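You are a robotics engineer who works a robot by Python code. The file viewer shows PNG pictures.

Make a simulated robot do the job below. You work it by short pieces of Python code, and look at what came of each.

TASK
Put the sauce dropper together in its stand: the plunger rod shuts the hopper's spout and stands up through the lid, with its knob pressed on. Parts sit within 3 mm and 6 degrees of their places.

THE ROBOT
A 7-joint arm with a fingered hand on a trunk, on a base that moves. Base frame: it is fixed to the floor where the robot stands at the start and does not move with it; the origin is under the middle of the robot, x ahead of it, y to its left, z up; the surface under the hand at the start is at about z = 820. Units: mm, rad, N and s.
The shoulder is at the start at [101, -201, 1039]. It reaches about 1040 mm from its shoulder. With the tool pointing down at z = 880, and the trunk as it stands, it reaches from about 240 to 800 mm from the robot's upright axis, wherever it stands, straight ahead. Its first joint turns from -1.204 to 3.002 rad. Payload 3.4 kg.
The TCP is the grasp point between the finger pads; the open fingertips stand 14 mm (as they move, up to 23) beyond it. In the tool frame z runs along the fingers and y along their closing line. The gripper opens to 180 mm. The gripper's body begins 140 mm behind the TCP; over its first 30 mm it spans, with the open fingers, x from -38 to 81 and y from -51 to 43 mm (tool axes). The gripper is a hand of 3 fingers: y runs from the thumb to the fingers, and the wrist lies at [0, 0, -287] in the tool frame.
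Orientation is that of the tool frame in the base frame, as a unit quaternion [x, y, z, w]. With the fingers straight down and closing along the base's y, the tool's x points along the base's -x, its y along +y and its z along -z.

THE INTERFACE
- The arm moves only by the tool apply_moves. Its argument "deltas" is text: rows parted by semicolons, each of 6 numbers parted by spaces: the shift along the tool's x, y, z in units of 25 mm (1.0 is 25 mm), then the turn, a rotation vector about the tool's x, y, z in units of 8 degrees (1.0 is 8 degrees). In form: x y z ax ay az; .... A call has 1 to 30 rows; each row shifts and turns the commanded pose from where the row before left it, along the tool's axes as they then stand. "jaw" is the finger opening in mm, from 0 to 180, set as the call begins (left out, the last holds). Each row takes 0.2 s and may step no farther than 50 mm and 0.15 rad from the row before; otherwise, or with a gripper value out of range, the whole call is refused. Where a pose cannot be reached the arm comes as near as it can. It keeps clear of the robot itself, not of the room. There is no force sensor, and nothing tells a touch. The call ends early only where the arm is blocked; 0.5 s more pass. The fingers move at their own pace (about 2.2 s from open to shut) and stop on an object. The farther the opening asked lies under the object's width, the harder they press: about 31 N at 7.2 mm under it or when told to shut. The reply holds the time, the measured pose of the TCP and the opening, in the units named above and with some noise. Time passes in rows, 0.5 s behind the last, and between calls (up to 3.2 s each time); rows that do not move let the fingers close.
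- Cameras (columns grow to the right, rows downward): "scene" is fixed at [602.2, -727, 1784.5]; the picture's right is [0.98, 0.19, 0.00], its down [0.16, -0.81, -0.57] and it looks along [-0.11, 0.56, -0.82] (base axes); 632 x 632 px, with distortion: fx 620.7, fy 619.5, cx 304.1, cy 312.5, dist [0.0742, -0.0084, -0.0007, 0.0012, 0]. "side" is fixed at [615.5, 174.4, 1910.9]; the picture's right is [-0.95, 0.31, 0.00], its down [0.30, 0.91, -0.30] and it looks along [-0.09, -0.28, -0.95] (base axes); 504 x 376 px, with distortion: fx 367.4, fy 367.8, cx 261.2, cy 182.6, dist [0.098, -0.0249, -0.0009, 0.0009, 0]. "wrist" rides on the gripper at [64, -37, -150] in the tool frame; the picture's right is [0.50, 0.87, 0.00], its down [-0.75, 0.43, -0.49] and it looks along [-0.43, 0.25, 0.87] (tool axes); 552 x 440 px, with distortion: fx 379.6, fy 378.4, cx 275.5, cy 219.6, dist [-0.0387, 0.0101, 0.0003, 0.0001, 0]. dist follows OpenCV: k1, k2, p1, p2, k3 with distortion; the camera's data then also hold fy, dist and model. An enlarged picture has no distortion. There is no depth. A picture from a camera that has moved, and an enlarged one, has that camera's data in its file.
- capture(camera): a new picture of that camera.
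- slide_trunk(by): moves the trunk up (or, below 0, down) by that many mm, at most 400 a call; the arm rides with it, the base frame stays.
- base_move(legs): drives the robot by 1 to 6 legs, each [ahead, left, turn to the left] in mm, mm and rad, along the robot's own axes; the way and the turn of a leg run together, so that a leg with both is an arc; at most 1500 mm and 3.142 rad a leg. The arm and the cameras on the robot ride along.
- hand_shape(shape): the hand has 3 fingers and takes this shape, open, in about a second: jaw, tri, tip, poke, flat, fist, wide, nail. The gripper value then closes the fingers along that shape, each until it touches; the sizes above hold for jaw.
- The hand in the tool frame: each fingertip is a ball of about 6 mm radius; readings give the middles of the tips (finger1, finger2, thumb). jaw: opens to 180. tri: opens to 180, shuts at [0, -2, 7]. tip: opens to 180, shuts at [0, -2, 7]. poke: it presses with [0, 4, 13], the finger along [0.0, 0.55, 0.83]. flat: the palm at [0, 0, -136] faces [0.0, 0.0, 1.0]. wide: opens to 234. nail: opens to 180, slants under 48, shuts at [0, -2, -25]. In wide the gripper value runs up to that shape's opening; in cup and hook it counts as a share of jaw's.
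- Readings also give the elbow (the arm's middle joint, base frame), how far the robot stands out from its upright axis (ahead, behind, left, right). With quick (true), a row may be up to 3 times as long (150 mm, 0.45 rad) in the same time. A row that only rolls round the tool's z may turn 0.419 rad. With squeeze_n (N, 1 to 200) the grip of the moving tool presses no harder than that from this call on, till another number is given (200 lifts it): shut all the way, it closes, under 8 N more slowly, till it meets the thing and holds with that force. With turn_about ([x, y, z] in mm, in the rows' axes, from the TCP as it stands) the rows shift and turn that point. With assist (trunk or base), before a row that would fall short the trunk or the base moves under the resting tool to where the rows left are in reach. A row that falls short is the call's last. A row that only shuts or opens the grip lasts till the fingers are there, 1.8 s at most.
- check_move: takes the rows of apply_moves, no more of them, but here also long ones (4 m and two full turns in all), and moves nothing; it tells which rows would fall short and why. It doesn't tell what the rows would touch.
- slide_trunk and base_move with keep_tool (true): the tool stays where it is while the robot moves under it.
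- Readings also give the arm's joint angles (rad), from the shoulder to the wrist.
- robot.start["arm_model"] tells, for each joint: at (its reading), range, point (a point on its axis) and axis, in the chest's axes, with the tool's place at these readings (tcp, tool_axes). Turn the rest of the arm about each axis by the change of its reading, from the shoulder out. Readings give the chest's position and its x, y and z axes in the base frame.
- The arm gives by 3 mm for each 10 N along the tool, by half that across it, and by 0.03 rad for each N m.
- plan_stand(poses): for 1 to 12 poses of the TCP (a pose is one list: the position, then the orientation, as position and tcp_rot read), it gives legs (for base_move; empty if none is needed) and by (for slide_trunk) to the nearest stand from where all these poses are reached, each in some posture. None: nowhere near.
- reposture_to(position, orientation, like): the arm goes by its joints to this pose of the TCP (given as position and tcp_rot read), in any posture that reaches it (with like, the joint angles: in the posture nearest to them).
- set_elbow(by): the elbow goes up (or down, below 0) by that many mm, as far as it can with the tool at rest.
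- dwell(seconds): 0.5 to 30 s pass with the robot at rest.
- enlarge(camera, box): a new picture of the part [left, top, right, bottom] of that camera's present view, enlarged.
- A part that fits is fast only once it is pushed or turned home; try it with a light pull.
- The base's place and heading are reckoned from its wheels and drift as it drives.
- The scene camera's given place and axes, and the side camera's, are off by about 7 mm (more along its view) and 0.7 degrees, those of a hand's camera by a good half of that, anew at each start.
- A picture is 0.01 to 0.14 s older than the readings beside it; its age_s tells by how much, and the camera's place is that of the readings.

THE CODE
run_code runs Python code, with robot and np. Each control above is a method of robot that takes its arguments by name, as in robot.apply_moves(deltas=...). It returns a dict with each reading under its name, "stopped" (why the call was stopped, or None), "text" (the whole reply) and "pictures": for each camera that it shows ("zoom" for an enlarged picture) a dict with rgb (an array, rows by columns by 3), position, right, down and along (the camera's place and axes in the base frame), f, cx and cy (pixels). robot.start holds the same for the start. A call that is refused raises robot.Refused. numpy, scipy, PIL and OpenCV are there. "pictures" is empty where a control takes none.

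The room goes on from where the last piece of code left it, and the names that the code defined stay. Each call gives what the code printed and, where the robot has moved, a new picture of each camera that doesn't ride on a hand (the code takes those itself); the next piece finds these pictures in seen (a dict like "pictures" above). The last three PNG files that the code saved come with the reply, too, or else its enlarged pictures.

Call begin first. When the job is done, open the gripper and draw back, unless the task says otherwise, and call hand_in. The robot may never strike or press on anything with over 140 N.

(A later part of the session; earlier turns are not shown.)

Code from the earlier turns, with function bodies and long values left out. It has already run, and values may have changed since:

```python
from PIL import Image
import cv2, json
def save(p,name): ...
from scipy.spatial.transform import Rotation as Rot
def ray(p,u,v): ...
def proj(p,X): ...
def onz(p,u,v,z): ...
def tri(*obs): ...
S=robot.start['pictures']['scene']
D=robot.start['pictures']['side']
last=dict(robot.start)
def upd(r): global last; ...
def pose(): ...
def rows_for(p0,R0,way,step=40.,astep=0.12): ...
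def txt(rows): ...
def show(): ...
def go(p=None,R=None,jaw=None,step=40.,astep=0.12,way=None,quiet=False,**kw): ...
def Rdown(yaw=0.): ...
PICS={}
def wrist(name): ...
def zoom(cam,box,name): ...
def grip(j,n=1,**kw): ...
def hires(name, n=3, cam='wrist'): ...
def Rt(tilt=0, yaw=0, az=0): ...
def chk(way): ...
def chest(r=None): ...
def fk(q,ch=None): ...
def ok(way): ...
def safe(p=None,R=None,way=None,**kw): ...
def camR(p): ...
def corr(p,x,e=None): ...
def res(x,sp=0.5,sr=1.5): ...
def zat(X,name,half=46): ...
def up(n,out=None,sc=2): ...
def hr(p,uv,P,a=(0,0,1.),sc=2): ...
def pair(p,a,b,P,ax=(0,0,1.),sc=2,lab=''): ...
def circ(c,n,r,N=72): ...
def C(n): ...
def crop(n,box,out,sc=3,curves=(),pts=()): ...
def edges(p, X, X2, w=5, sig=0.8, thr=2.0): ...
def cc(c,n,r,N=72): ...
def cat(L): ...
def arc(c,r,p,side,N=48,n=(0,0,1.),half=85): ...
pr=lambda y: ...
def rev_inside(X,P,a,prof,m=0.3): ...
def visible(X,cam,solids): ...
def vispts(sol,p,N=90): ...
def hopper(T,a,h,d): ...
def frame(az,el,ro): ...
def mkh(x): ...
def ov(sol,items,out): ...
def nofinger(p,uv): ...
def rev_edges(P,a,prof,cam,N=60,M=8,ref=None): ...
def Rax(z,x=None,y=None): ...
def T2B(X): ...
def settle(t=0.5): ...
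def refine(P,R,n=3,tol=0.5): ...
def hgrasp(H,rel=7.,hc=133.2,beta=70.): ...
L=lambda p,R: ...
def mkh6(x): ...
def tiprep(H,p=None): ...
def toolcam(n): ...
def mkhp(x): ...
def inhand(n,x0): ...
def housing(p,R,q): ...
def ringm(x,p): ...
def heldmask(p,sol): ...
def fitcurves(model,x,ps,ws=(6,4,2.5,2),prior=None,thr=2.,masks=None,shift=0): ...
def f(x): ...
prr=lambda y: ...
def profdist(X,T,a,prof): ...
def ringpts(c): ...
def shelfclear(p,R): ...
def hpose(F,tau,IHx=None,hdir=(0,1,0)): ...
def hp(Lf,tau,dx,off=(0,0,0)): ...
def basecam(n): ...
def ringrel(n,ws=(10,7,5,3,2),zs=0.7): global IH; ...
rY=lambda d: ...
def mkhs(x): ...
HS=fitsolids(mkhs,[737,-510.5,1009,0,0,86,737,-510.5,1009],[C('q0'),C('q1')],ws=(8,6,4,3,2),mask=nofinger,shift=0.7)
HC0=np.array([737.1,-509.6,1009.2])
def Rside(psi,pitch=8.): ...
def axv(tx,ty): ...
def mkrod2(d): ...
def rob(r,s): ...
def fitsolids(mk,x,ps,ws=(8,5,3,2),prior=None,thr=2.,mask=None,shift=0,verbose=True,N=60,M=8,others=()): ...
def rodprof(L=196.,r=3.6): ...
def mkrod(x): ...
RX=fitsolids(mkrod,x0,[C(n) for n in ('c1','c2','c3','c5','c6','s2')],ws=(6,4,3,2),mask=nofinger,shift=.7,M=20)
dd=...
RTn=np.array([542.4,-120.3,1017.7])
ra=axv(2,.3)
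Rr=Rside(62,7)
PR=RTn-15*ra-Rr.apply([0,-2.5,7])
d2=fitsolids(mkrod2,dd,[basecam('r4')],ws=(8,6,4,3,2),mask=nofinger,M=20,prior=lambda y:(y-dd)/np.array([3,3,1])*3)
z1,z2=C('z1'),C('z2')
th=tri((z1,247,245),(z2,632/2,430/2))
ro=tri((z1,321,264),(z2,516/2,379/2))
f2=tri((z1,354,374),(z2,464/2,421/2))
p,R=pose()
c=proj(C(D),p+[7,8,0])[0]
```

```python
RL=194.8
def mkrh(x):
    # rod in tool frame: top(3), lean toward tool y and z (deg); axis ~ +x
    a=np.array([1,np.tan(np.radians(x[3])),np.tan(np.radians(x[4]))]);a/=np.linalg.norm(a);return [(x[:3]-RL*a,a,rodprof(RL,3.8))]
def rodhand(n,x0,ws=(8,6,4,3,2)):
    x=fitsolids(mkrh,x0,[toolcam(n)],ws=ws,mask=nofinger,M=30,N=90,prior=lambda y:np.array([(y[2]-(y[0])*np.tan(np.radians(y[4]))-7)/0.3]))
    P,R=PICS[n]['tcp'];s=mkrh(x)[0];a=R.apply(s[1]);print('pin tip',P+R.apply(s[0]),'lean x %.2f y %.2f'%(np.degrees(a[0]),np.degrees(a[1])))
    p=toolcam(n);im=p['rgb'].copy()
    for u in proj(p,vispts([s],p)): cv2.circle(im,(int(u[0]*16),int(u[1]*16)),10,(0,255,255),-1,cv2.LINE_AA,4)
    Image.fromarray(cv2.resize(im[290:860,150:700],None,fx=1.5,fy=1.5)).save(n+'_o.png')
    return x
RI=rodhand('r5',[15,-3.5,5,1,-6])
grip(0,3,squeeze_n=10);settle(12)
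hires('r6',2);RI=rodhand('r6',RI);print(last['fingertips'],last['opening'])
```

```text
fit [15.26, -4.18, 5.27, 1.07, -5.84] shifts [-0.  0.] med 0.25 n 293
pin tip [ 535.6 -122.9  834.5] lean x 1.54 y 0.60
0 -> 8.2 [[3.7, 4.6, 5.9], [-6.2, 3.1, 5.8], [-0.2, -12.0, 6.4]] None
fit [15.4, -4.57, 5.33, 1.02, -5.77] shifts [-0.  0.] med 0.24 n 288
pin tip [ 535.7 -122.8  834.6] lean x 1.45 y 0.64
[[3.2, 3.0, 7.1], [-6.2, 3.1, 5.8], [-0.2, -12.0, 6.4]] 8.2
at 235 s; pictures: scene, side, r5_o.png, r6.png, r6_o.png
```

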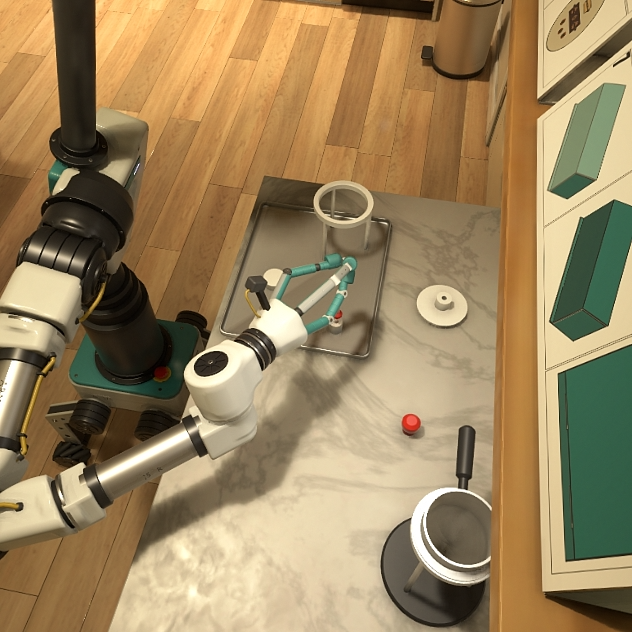

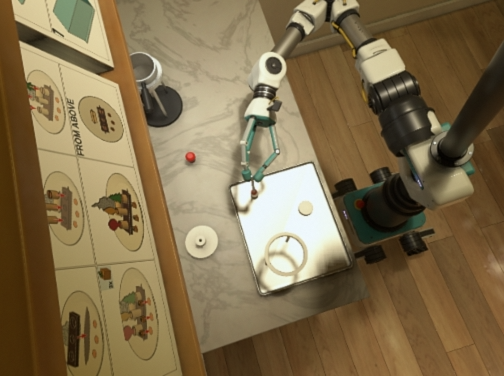

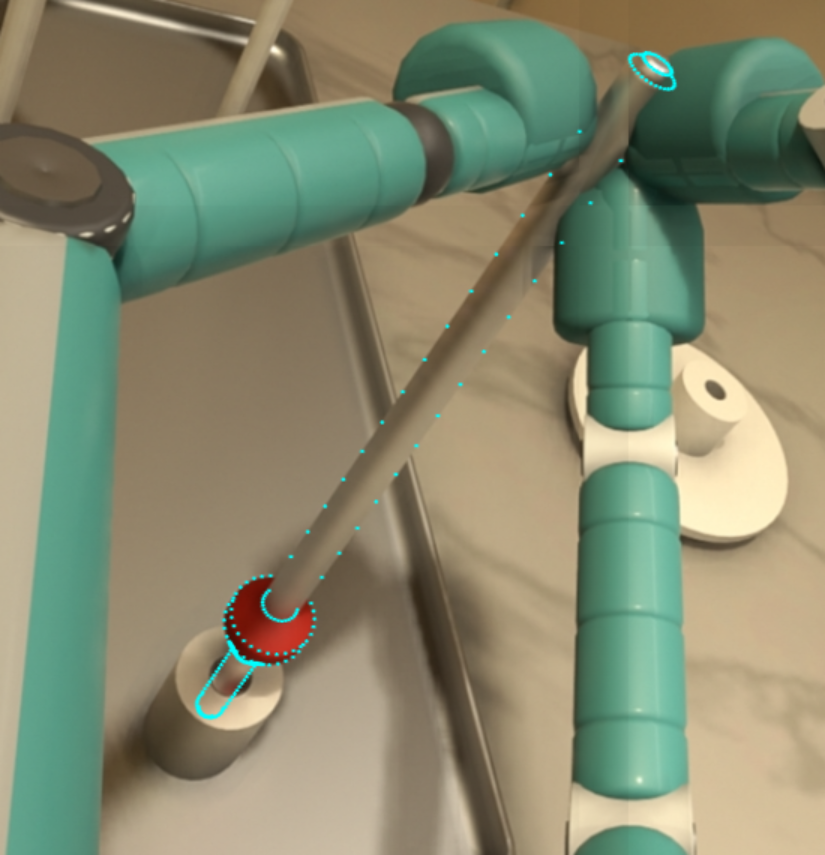

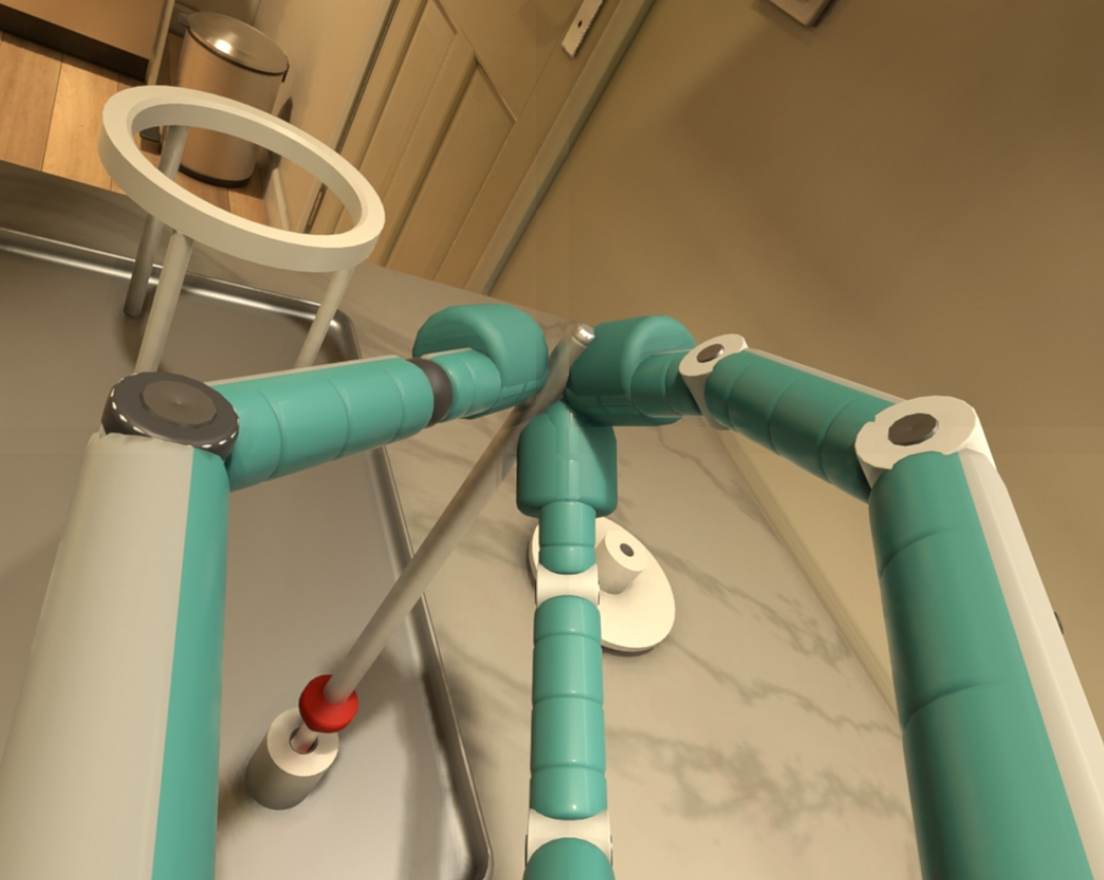

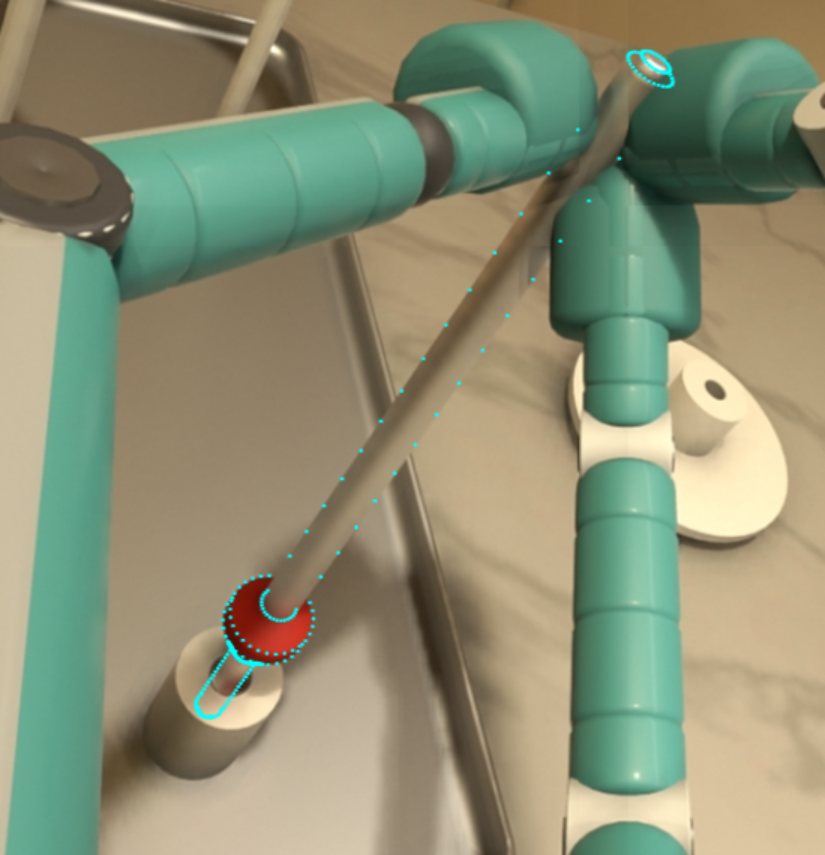

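```python
p,R=pose();go(p+[0,0,35],R,step=4);settle(1)
hires('r7',2);RI=rodhand('r7',RI)
p,R=pose()
def rodpose(tip,psi,RIx=None,lean=(0,0)):
    RIx=RI if RIx is None else RIx
    s=mkrh(RIx)[0];R=Rside(psi,7);a=R.apply(s[1]);t=axv(*lean);ax=np.cross(a,t);R=Rot.from_rotvec(ax/max(np.linalg.norm(ax),1e-9)*np.arcsin(np.linalg.norm(ax)))*R
    return np.array(tip,float)-R.apply(s[0]),R
way=[(p+[0,-10,60],R),([560,-260,1240],Rside(50,7)),rodpose([HC0[0],HC0[1],1060],25)]
print(ok(way+[rodpose([HC0[0],HC0[1],890],25)]))
safe(way=way,step=14,astep=0.04);settle(1.5);print(last['opening'],last['fingertips'])
hires('r8',2);RI=rodhand('r8',RI)
```

```text
t 237.3 pos [ 540.2 -130.4 1049.4] z [0.466, 0.876, -0.125] y [0.883, -0.47, -0.001] open 8.2 q [0.105, 1.477, 0.237, 2.278, -0.55, 0.463, -2.641] elbow [130.7, -594.1, 995.8] stopped None
fit [15.4, -6.97, 5.69, 0.12, -5.13] shifts [-0. -0.] med 0.57 n 227
pin tip [ 534.  -126.2  869.3] lean x 1.03 y 1.67
True
t 248.7 pos [ 734.1 -518.2 1240.8] z [0.904, 0.419, -0.084] y [0.42, -0.907, -0.001] open 7.7 q [0.091, 1.754, 0.436, 1.37, -0.391, 0.665, -2.567] elbow [146.2, -585.9, 1115.5] stopped None
7.7 [[3.0, 3.7, 6.0], [-5.5, 3.8, 6.3], [-0.2, -12.0, 6.4]]
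fit [14.67, -4.45, 4.94, 1.13, -7.39] shifts [-0.  0.] med 0.27 n 286
pin tip [ 744.4 -504.1 1060.3] lean x -1.92 y -2.26
at 250 s; pictures: scene, side, r7_o.png, r8.png, r8_o.png
```

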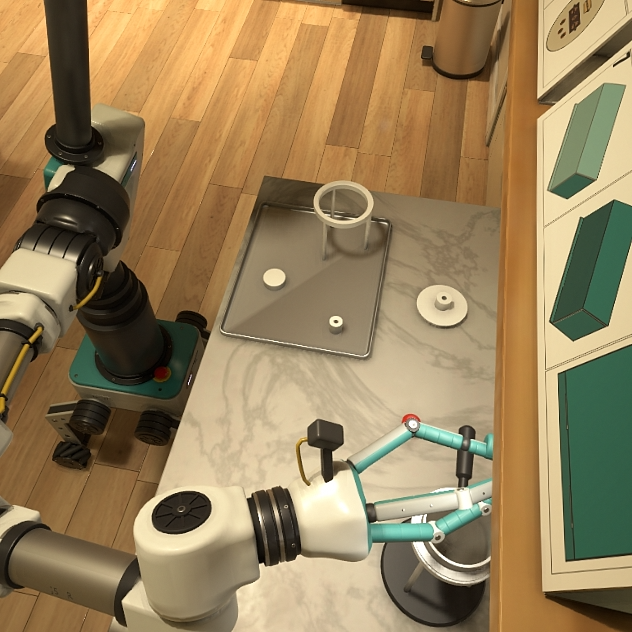

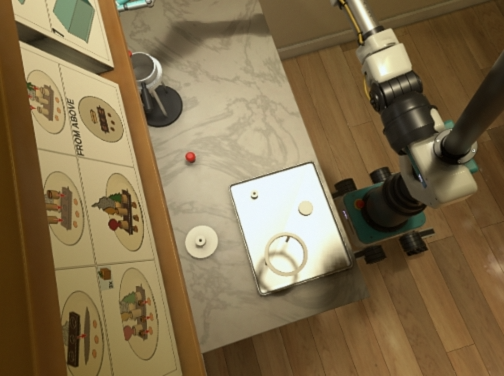

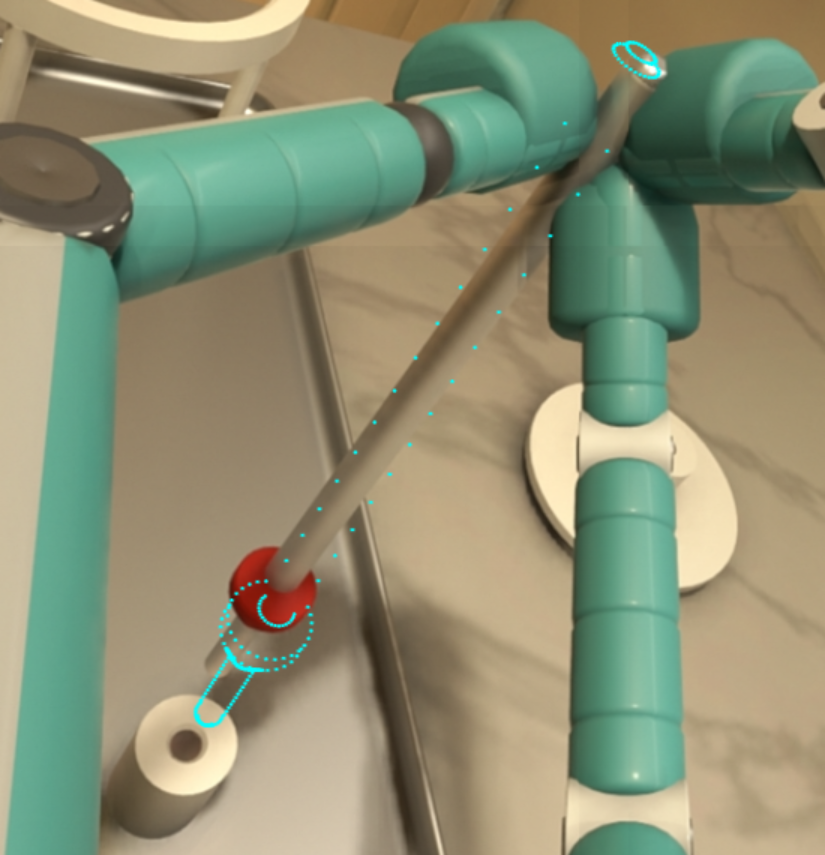

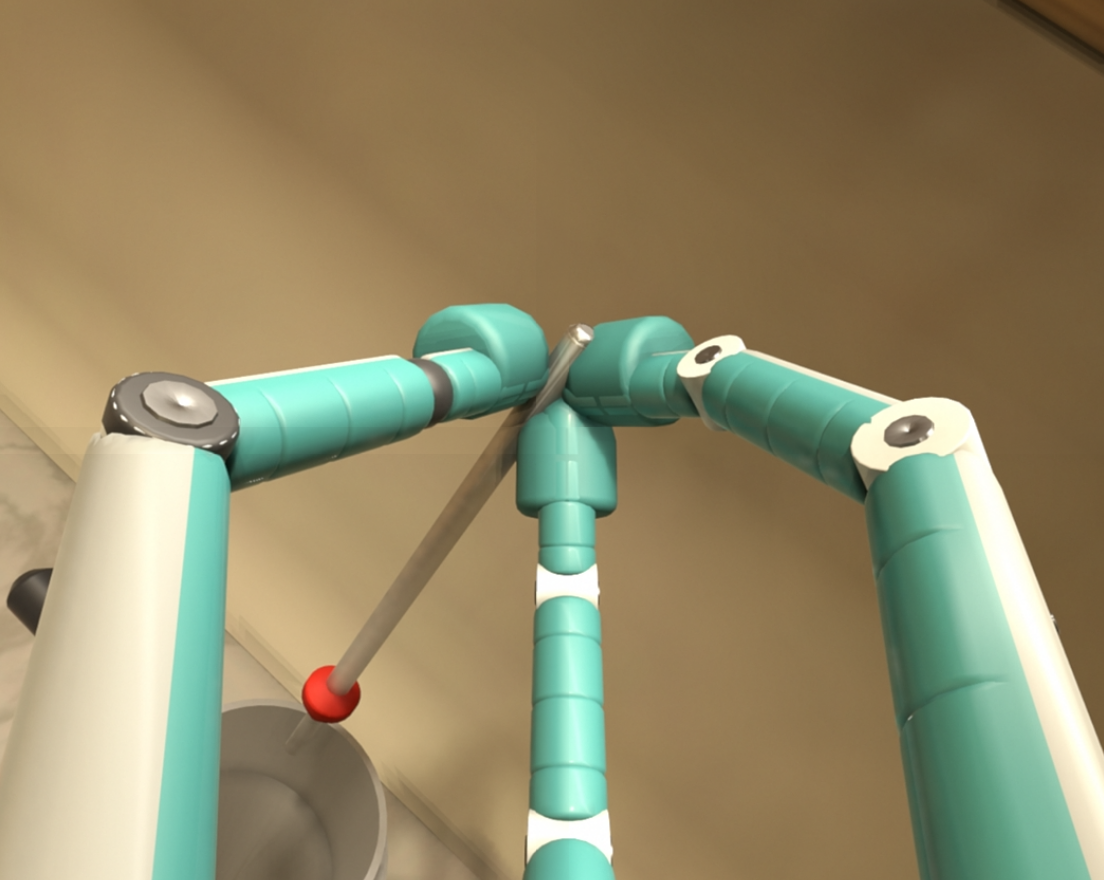

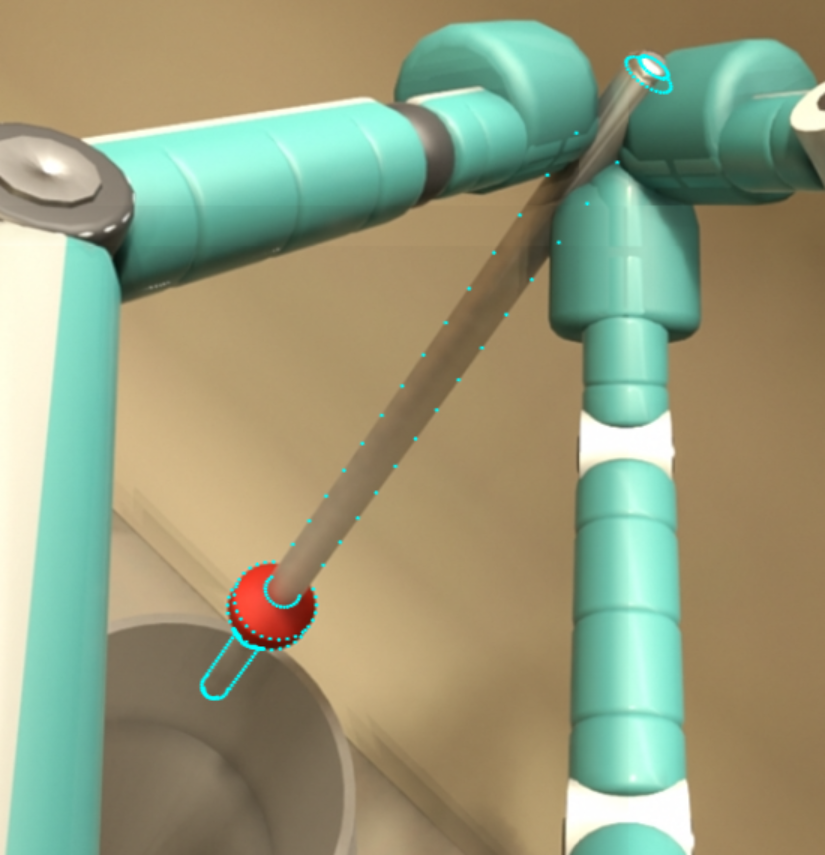

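```python
go(*rodpose([HC0[0],HC0[1],1050],25),step=5,astep=0.015);settle(1)
go(*rodpose([HC0[0],HC0[1],1005],25),step=6,astep=0.015);settle(2)
def hoprel(n,ws=(8,6,4,3,2),others=()):
    def mk(x): return mkhs(np.r_[x[:3],0,0,HS[5],x[0],x[1],x[2]])
    x=fitsolids(mk,HC0,[basecam(n)],ws=ws,mask=nofinger,prior=lambda y:(y[2:3]-HC0[2])/0.5*5,N=120,others=others);return x,mk(x)
hires('r9',2);RI=rodhand('r9',RI,ws=(14,10,8,6,4,3,2));hc,sol=hoprel('r9')
ov(sol,[('r9',[0,400,600,880],1.5 if 0 else 2)],'o1')
```

```text
t 251.3 pos [ 735.1 -516.  1230.5] z [0.898, 0.42, -0.133] y [0.426, -0.905, 0.021] open 7.6 q [0.103, 1.772, 0.415, 1.358, -0.429, 0.698, -2.552] elbow [149.7, -586.3, 1121.4] stopped None
t 254.4 pos [ 733.5 -517.9 1187.1] z [0.899, 0.417, -0.132] y [0.423, -0.906, 0.021] open 7.8 q [0.103, 1.684, 0.401, 1.414, -0.483, 0.665, -2.578] elbow [142.9, -592.1, 1088.8] stopped None
fit [14.19, -4.6, 4.81, 1.85, -8.21] shifts [-0.  0.] med 0.26 n 302
pin tip [ 738.1 -508.2 1005.6] lean x -0.25 y -0.72
fit [735.46, -510.45, 1009.16] shifts [-0.  0.] med 0.22 n 266
at 256 s; pictures: scene, side, r9.png, r9_o.png, o1.png
```

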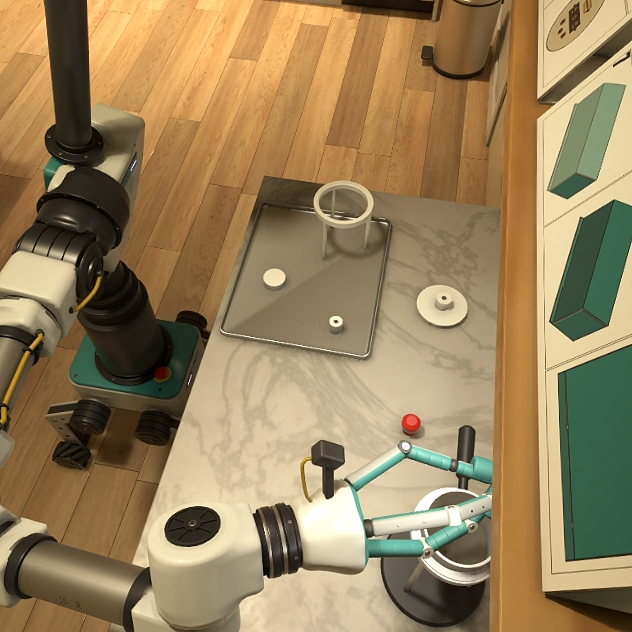

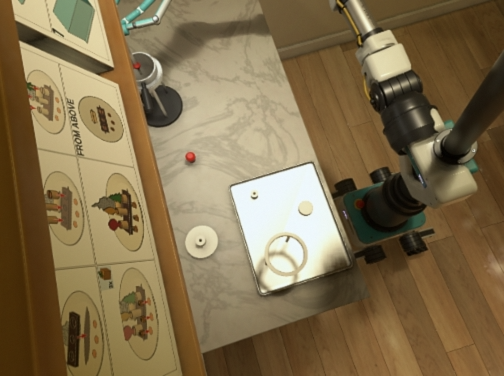

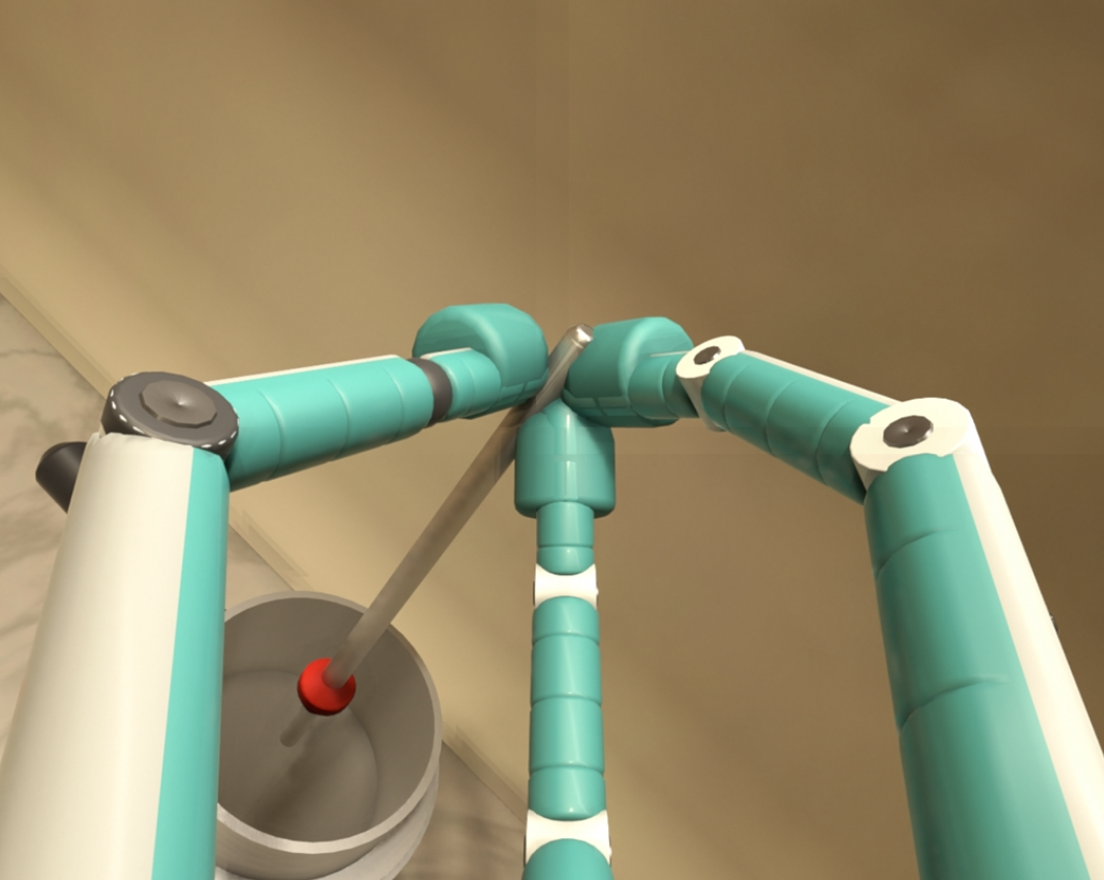

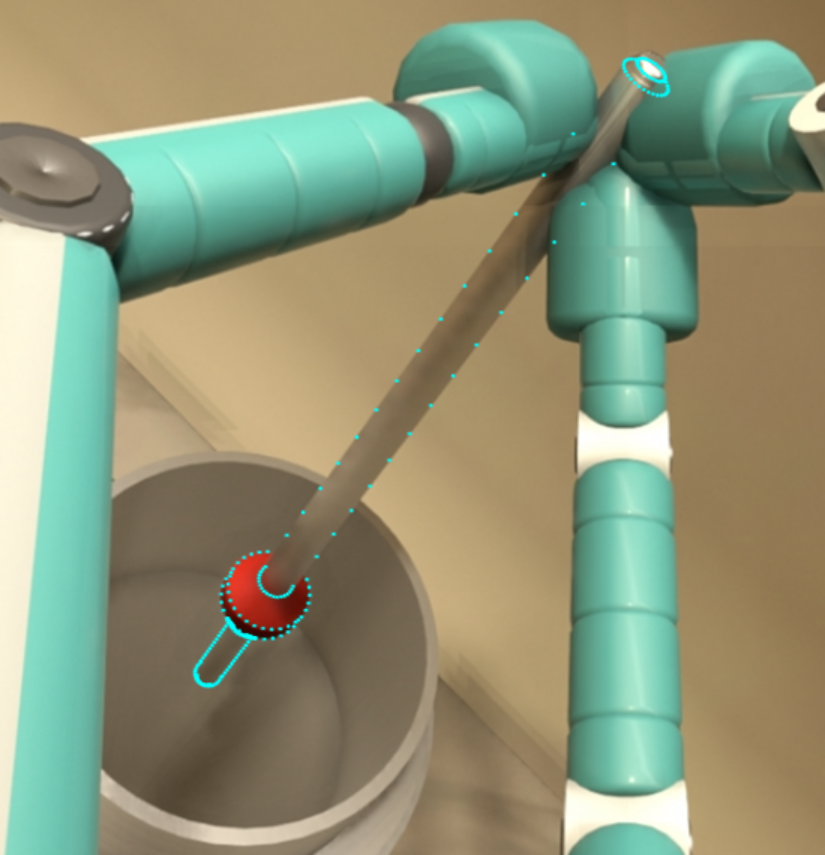

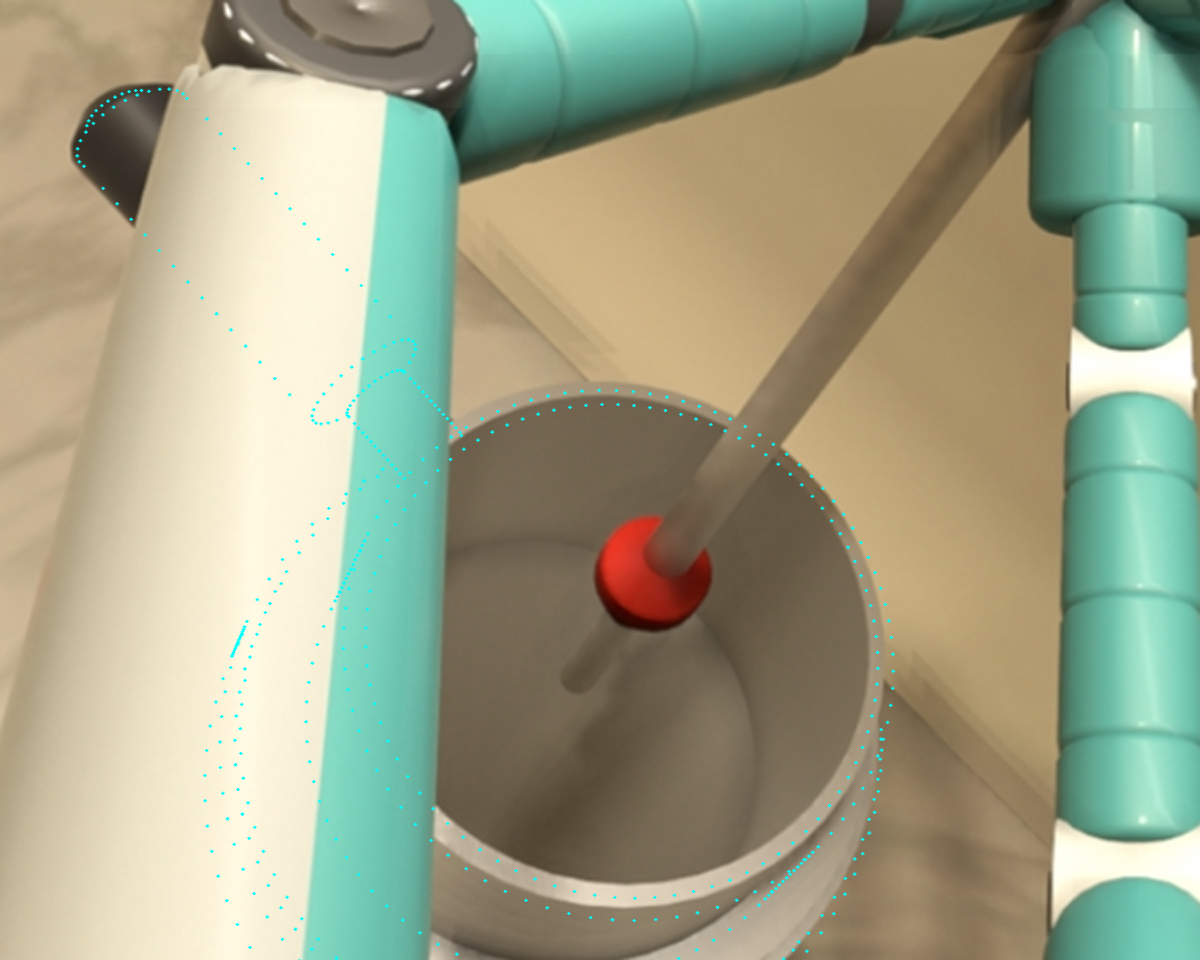

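```python
go(*rodpose([hc[0],hc[1],1000],25),step=3,astep=0.01);settle(1)
hires('r10',2);RI=rodhand('r10',RI,ws=(14,10,8,6,4,3,2));hc,sol=hoprel('r10')
go(*rodpose([hc[0],hc[1],928],25),step=6,astep=0.01);settle(1.5)
hires('r11',2);hc,sol=hoprel('r11')
s=mkrh(RI)[0];print('pin by rigid grip',T2B(s[0]),'top',T2B(RI[:3]))
```

```text
t 257.1 pos [ 733.4 -517.6 1181.9] z [0.899, 0.417, -0.135] y [0.424, -0.905, 0.029] open 7.2 q [0.11, 1.672, 0.398, 1.419, -0.504, 0.668, -2.578] elbow [140.6, -590.4, 1086.4] stopped None
fit [14.33, -4.55, 4.68, 1.74, -8.64] shifts [-0.  0.] med 0.25 n 302
pin tip [ 739.7 -508.9 1000.7] lean x -0.76 y -0.41
fit [736.92, -509.43, 1009.19] shifts [-0.  0.] med 0.23 n 288
t 261.0 pos [ 731.9 -518.8 1110.4] z [0.897, 0.414, -0.154] y [0.423, -0.905, 0.032] open 7.3 q [0.094, 1.553, 0.375, 1.48, -0.59, 0.637, -2.618] elbow [132.1, -598.8, 1038.2] stopped None
fit [736.27, -511.08, 1009.17] shifts [-0.  0.] med 0.25 n 408
pin by rigid grip [ 735.4 -511.9  929.1] top [ 736.  -511.1 1123.9]
at 263 s; pictures: scene, side, r10.png, r10_o.png, r11.png
```

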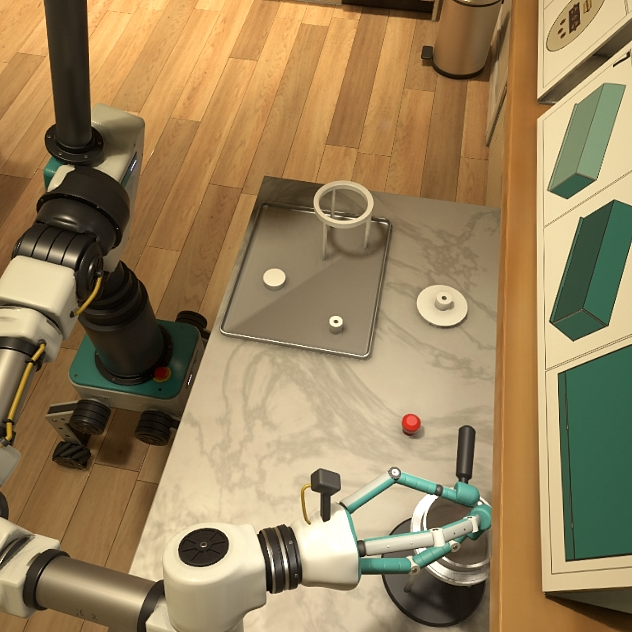

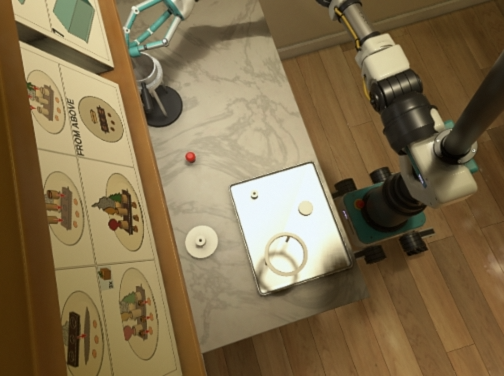

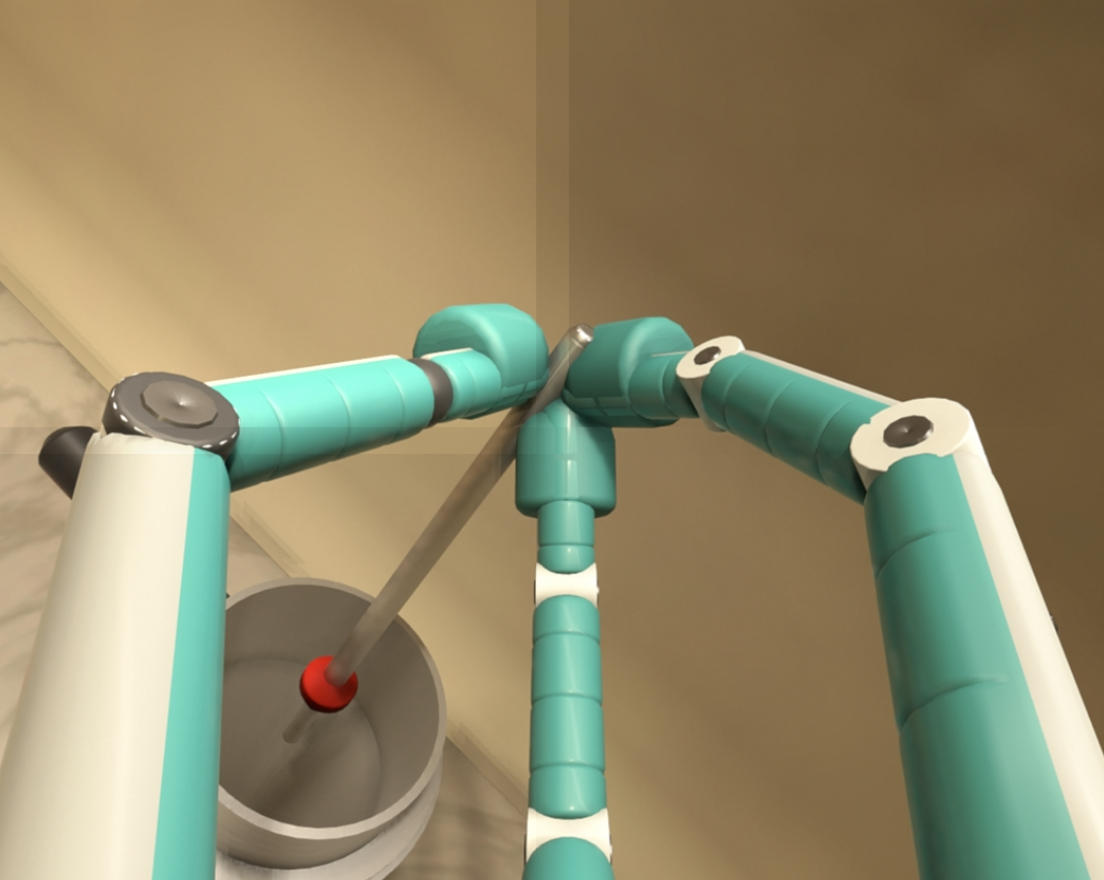

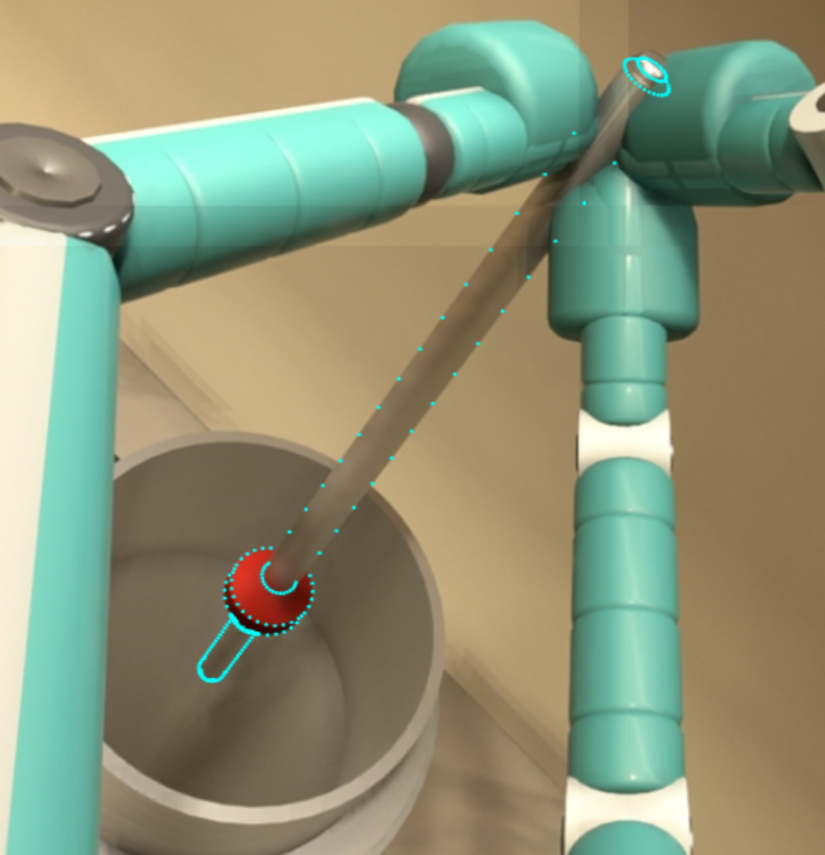

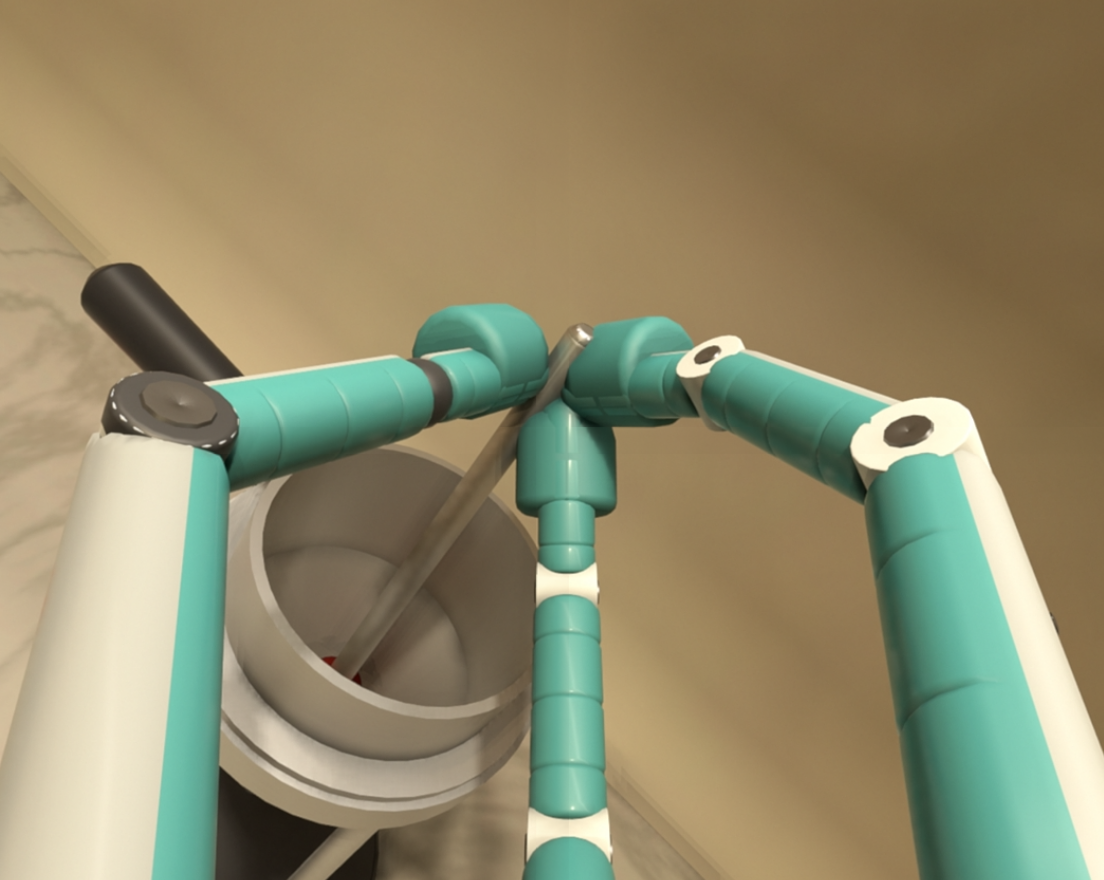

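```python
def strip(ims,out,cols=None):
    cols=cols or len(ims);rows=[np.hstack(ims[i:i+cols]+[np.zeros_like(ims[0])]*(cols-len(ims[i:i+cols]))) for i in range(0,len(ims),cols)]
    Image.fromarray(np.vstack(rows)).save(out+'.png')
def zq(cam,box): return np.asarray(robot.enlarge(camera=cam,box=[int(b) for b in box])['pictures']['zoom']['rgb'])
ims=[zq('wrist',[140,140,370,323])]
p,R=pose();go(p+[0.8,0.7,-8],R,step=2,quiet=True);settle();ims.append(zq('wrist',[140,140,370,323]));print(T2B(s[0]),last['fingertips'])
for dz in (8,8,7):
    p,R=pose();go(p+[0,0,-dz],R,step=2,quiet=True);settle();ims.append(zq('wrist',[140,140,370,323]));print(T2B(s[0]),last['fingertips'])
strip(ims,'o1',3)
hires('r12',2)
```

```text
[ 736.3 -511.   920.2] [[3.0, 3.7, 6.0], [-5.5, 3.8, 6.3], [-0.2, -12.0, 6.4]]
[ 735.2 -508.6  911.1] [[3.0, 3.7, 6.0], [-5.5, 3.8, 6.3], [-0.2, -12.0, 6.4]]
[ 736.5 -510.1  903. ] [[3.0, 3.7, 6.0], [-5.5, 3.8, 6.3], [-0.2, -12.0, 6.4]]
[ 736.2 -508.7  896.1] [[3.0, 3.7, 6.0], [-5.5, 3.8, 6.3], [-0.2, -12.0, 6.4]]
at 270 s; pictures: scene, side, o1.png, r12.png
```

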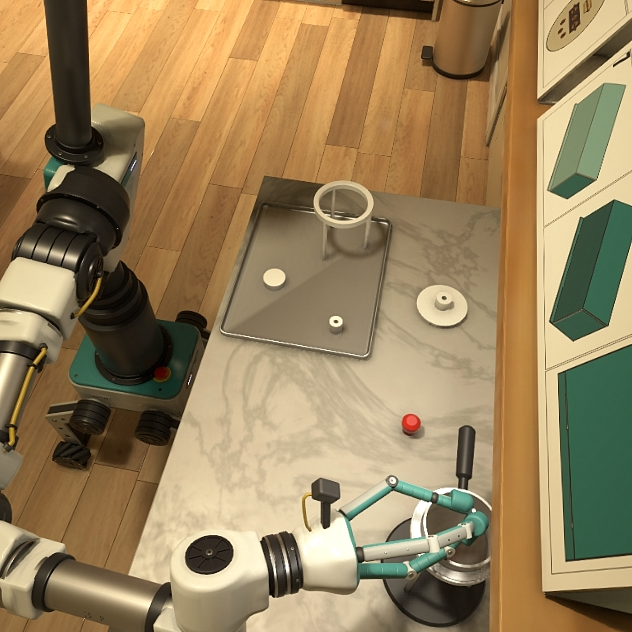

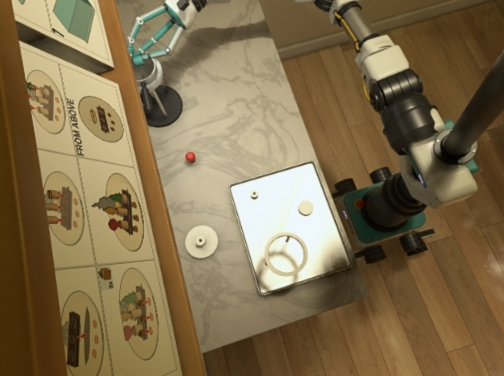

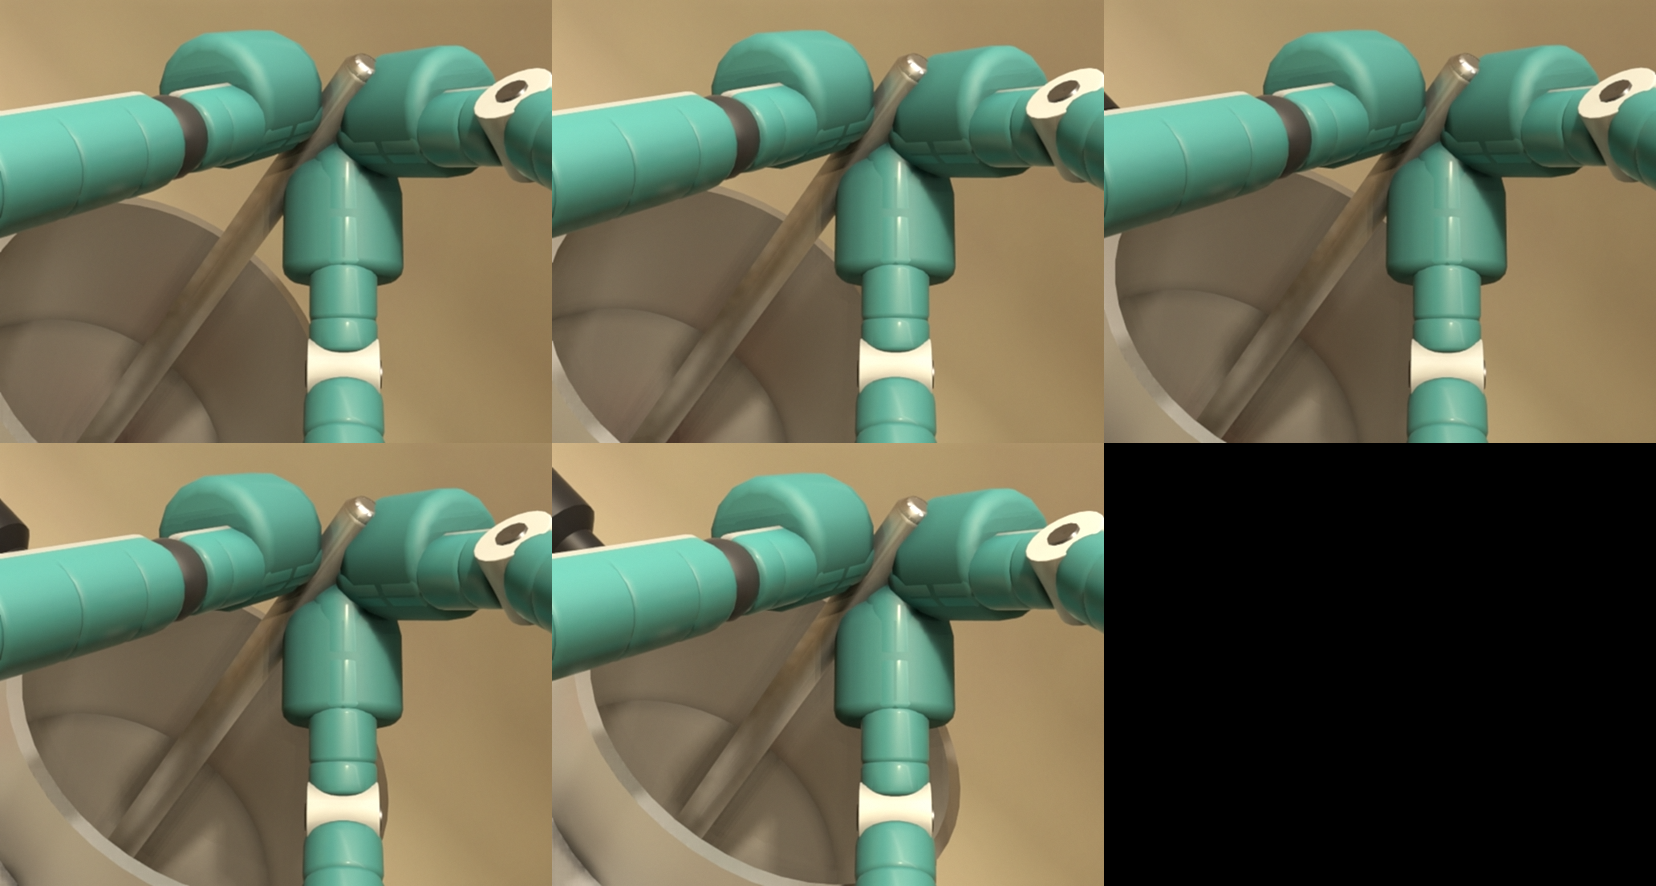

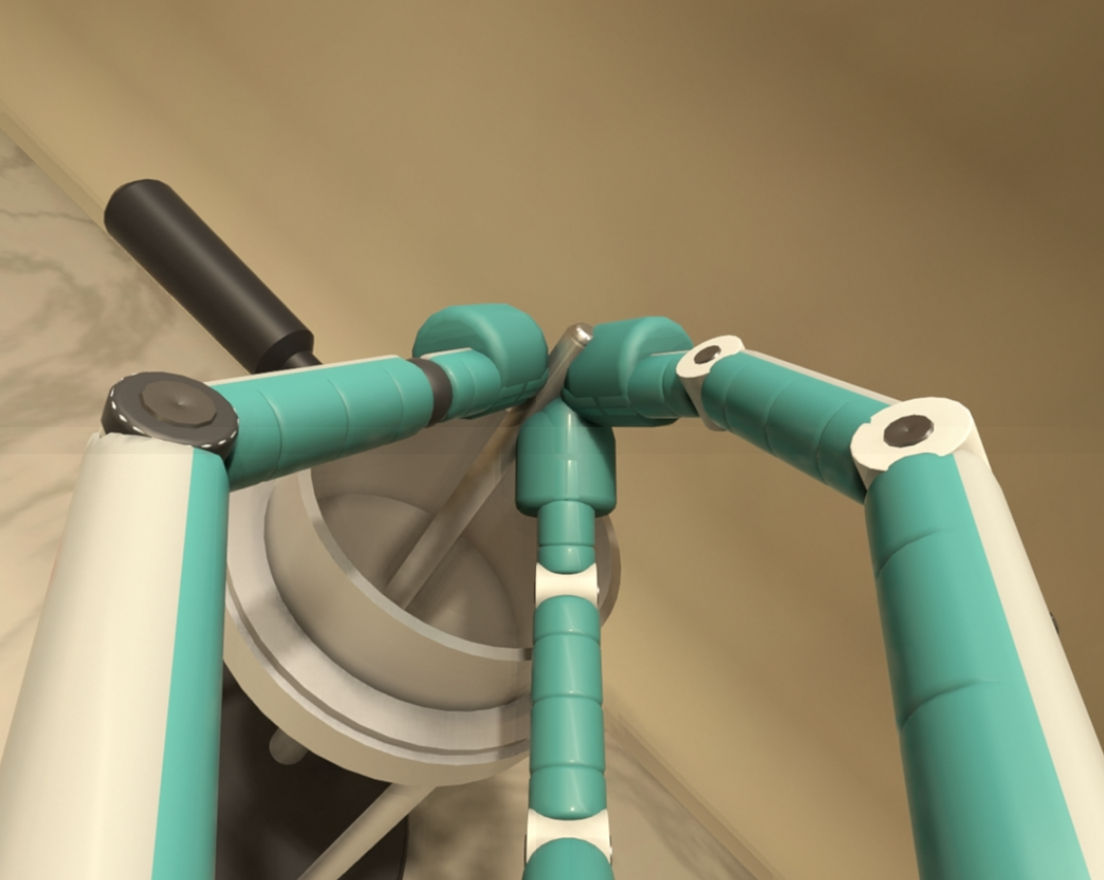

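```python
p,R=pose();go(p+[-3,0,-3],R,step=1.5,quiet=True);settle();ims=[zq('wrist',[140,140,370,323])];print(T2B(s[0]),last['fingertips'])
grip(14,3,squeeze_n=3);ims.append(zq('wrist',[140,140,370,323]))
p,R=pose();go(p+[0,0,6],R,step=3,jaw=20,quiet=True)
go(p+[0,0,14],R,step=4,jaw=34,quiet=True);grip(34,2);ims.append(zq('wrist',[140,140,370,323]))
strip(ims,'o1')
p,R=pose();go(p+[0,0,8]-R.apply([0,0,70]),R,step=10);settle(1)
hires('r13',2);zoom('scene',[400,470,510,580],'z1')
```

```text
[ 733.2 -508.9  894.9] [[3.0, 3.7, 6.0], [-5.5, 3.8, 6.3], [-0.2, -12.0, 6.4]]
14 -> 10.8 [[5.9, 4.9, 7.3], [-8.1, 3.1, 5.1], [-0.6, -13.3, 7.3]] None
34 -> 33.4 [[19.6, 12.4, 6.6], [-20.2, 12.1, 7.6], [0.3, -23.1, 8.0]] None
t 276.7 pos [ 665.1 -544.3 1107.7] z [0.9, 0.406, -0.156] y [0.415, -0.909, 0.03] open 33.4 q [0.021, 1.328, 0.735, 1.518, -0.949, 0.887, -2.41] elbow [106.1, -590.3, 965.6] stopped None
at 278 s; pictures: scene, side, o1.png, r13.png, z1.png
```

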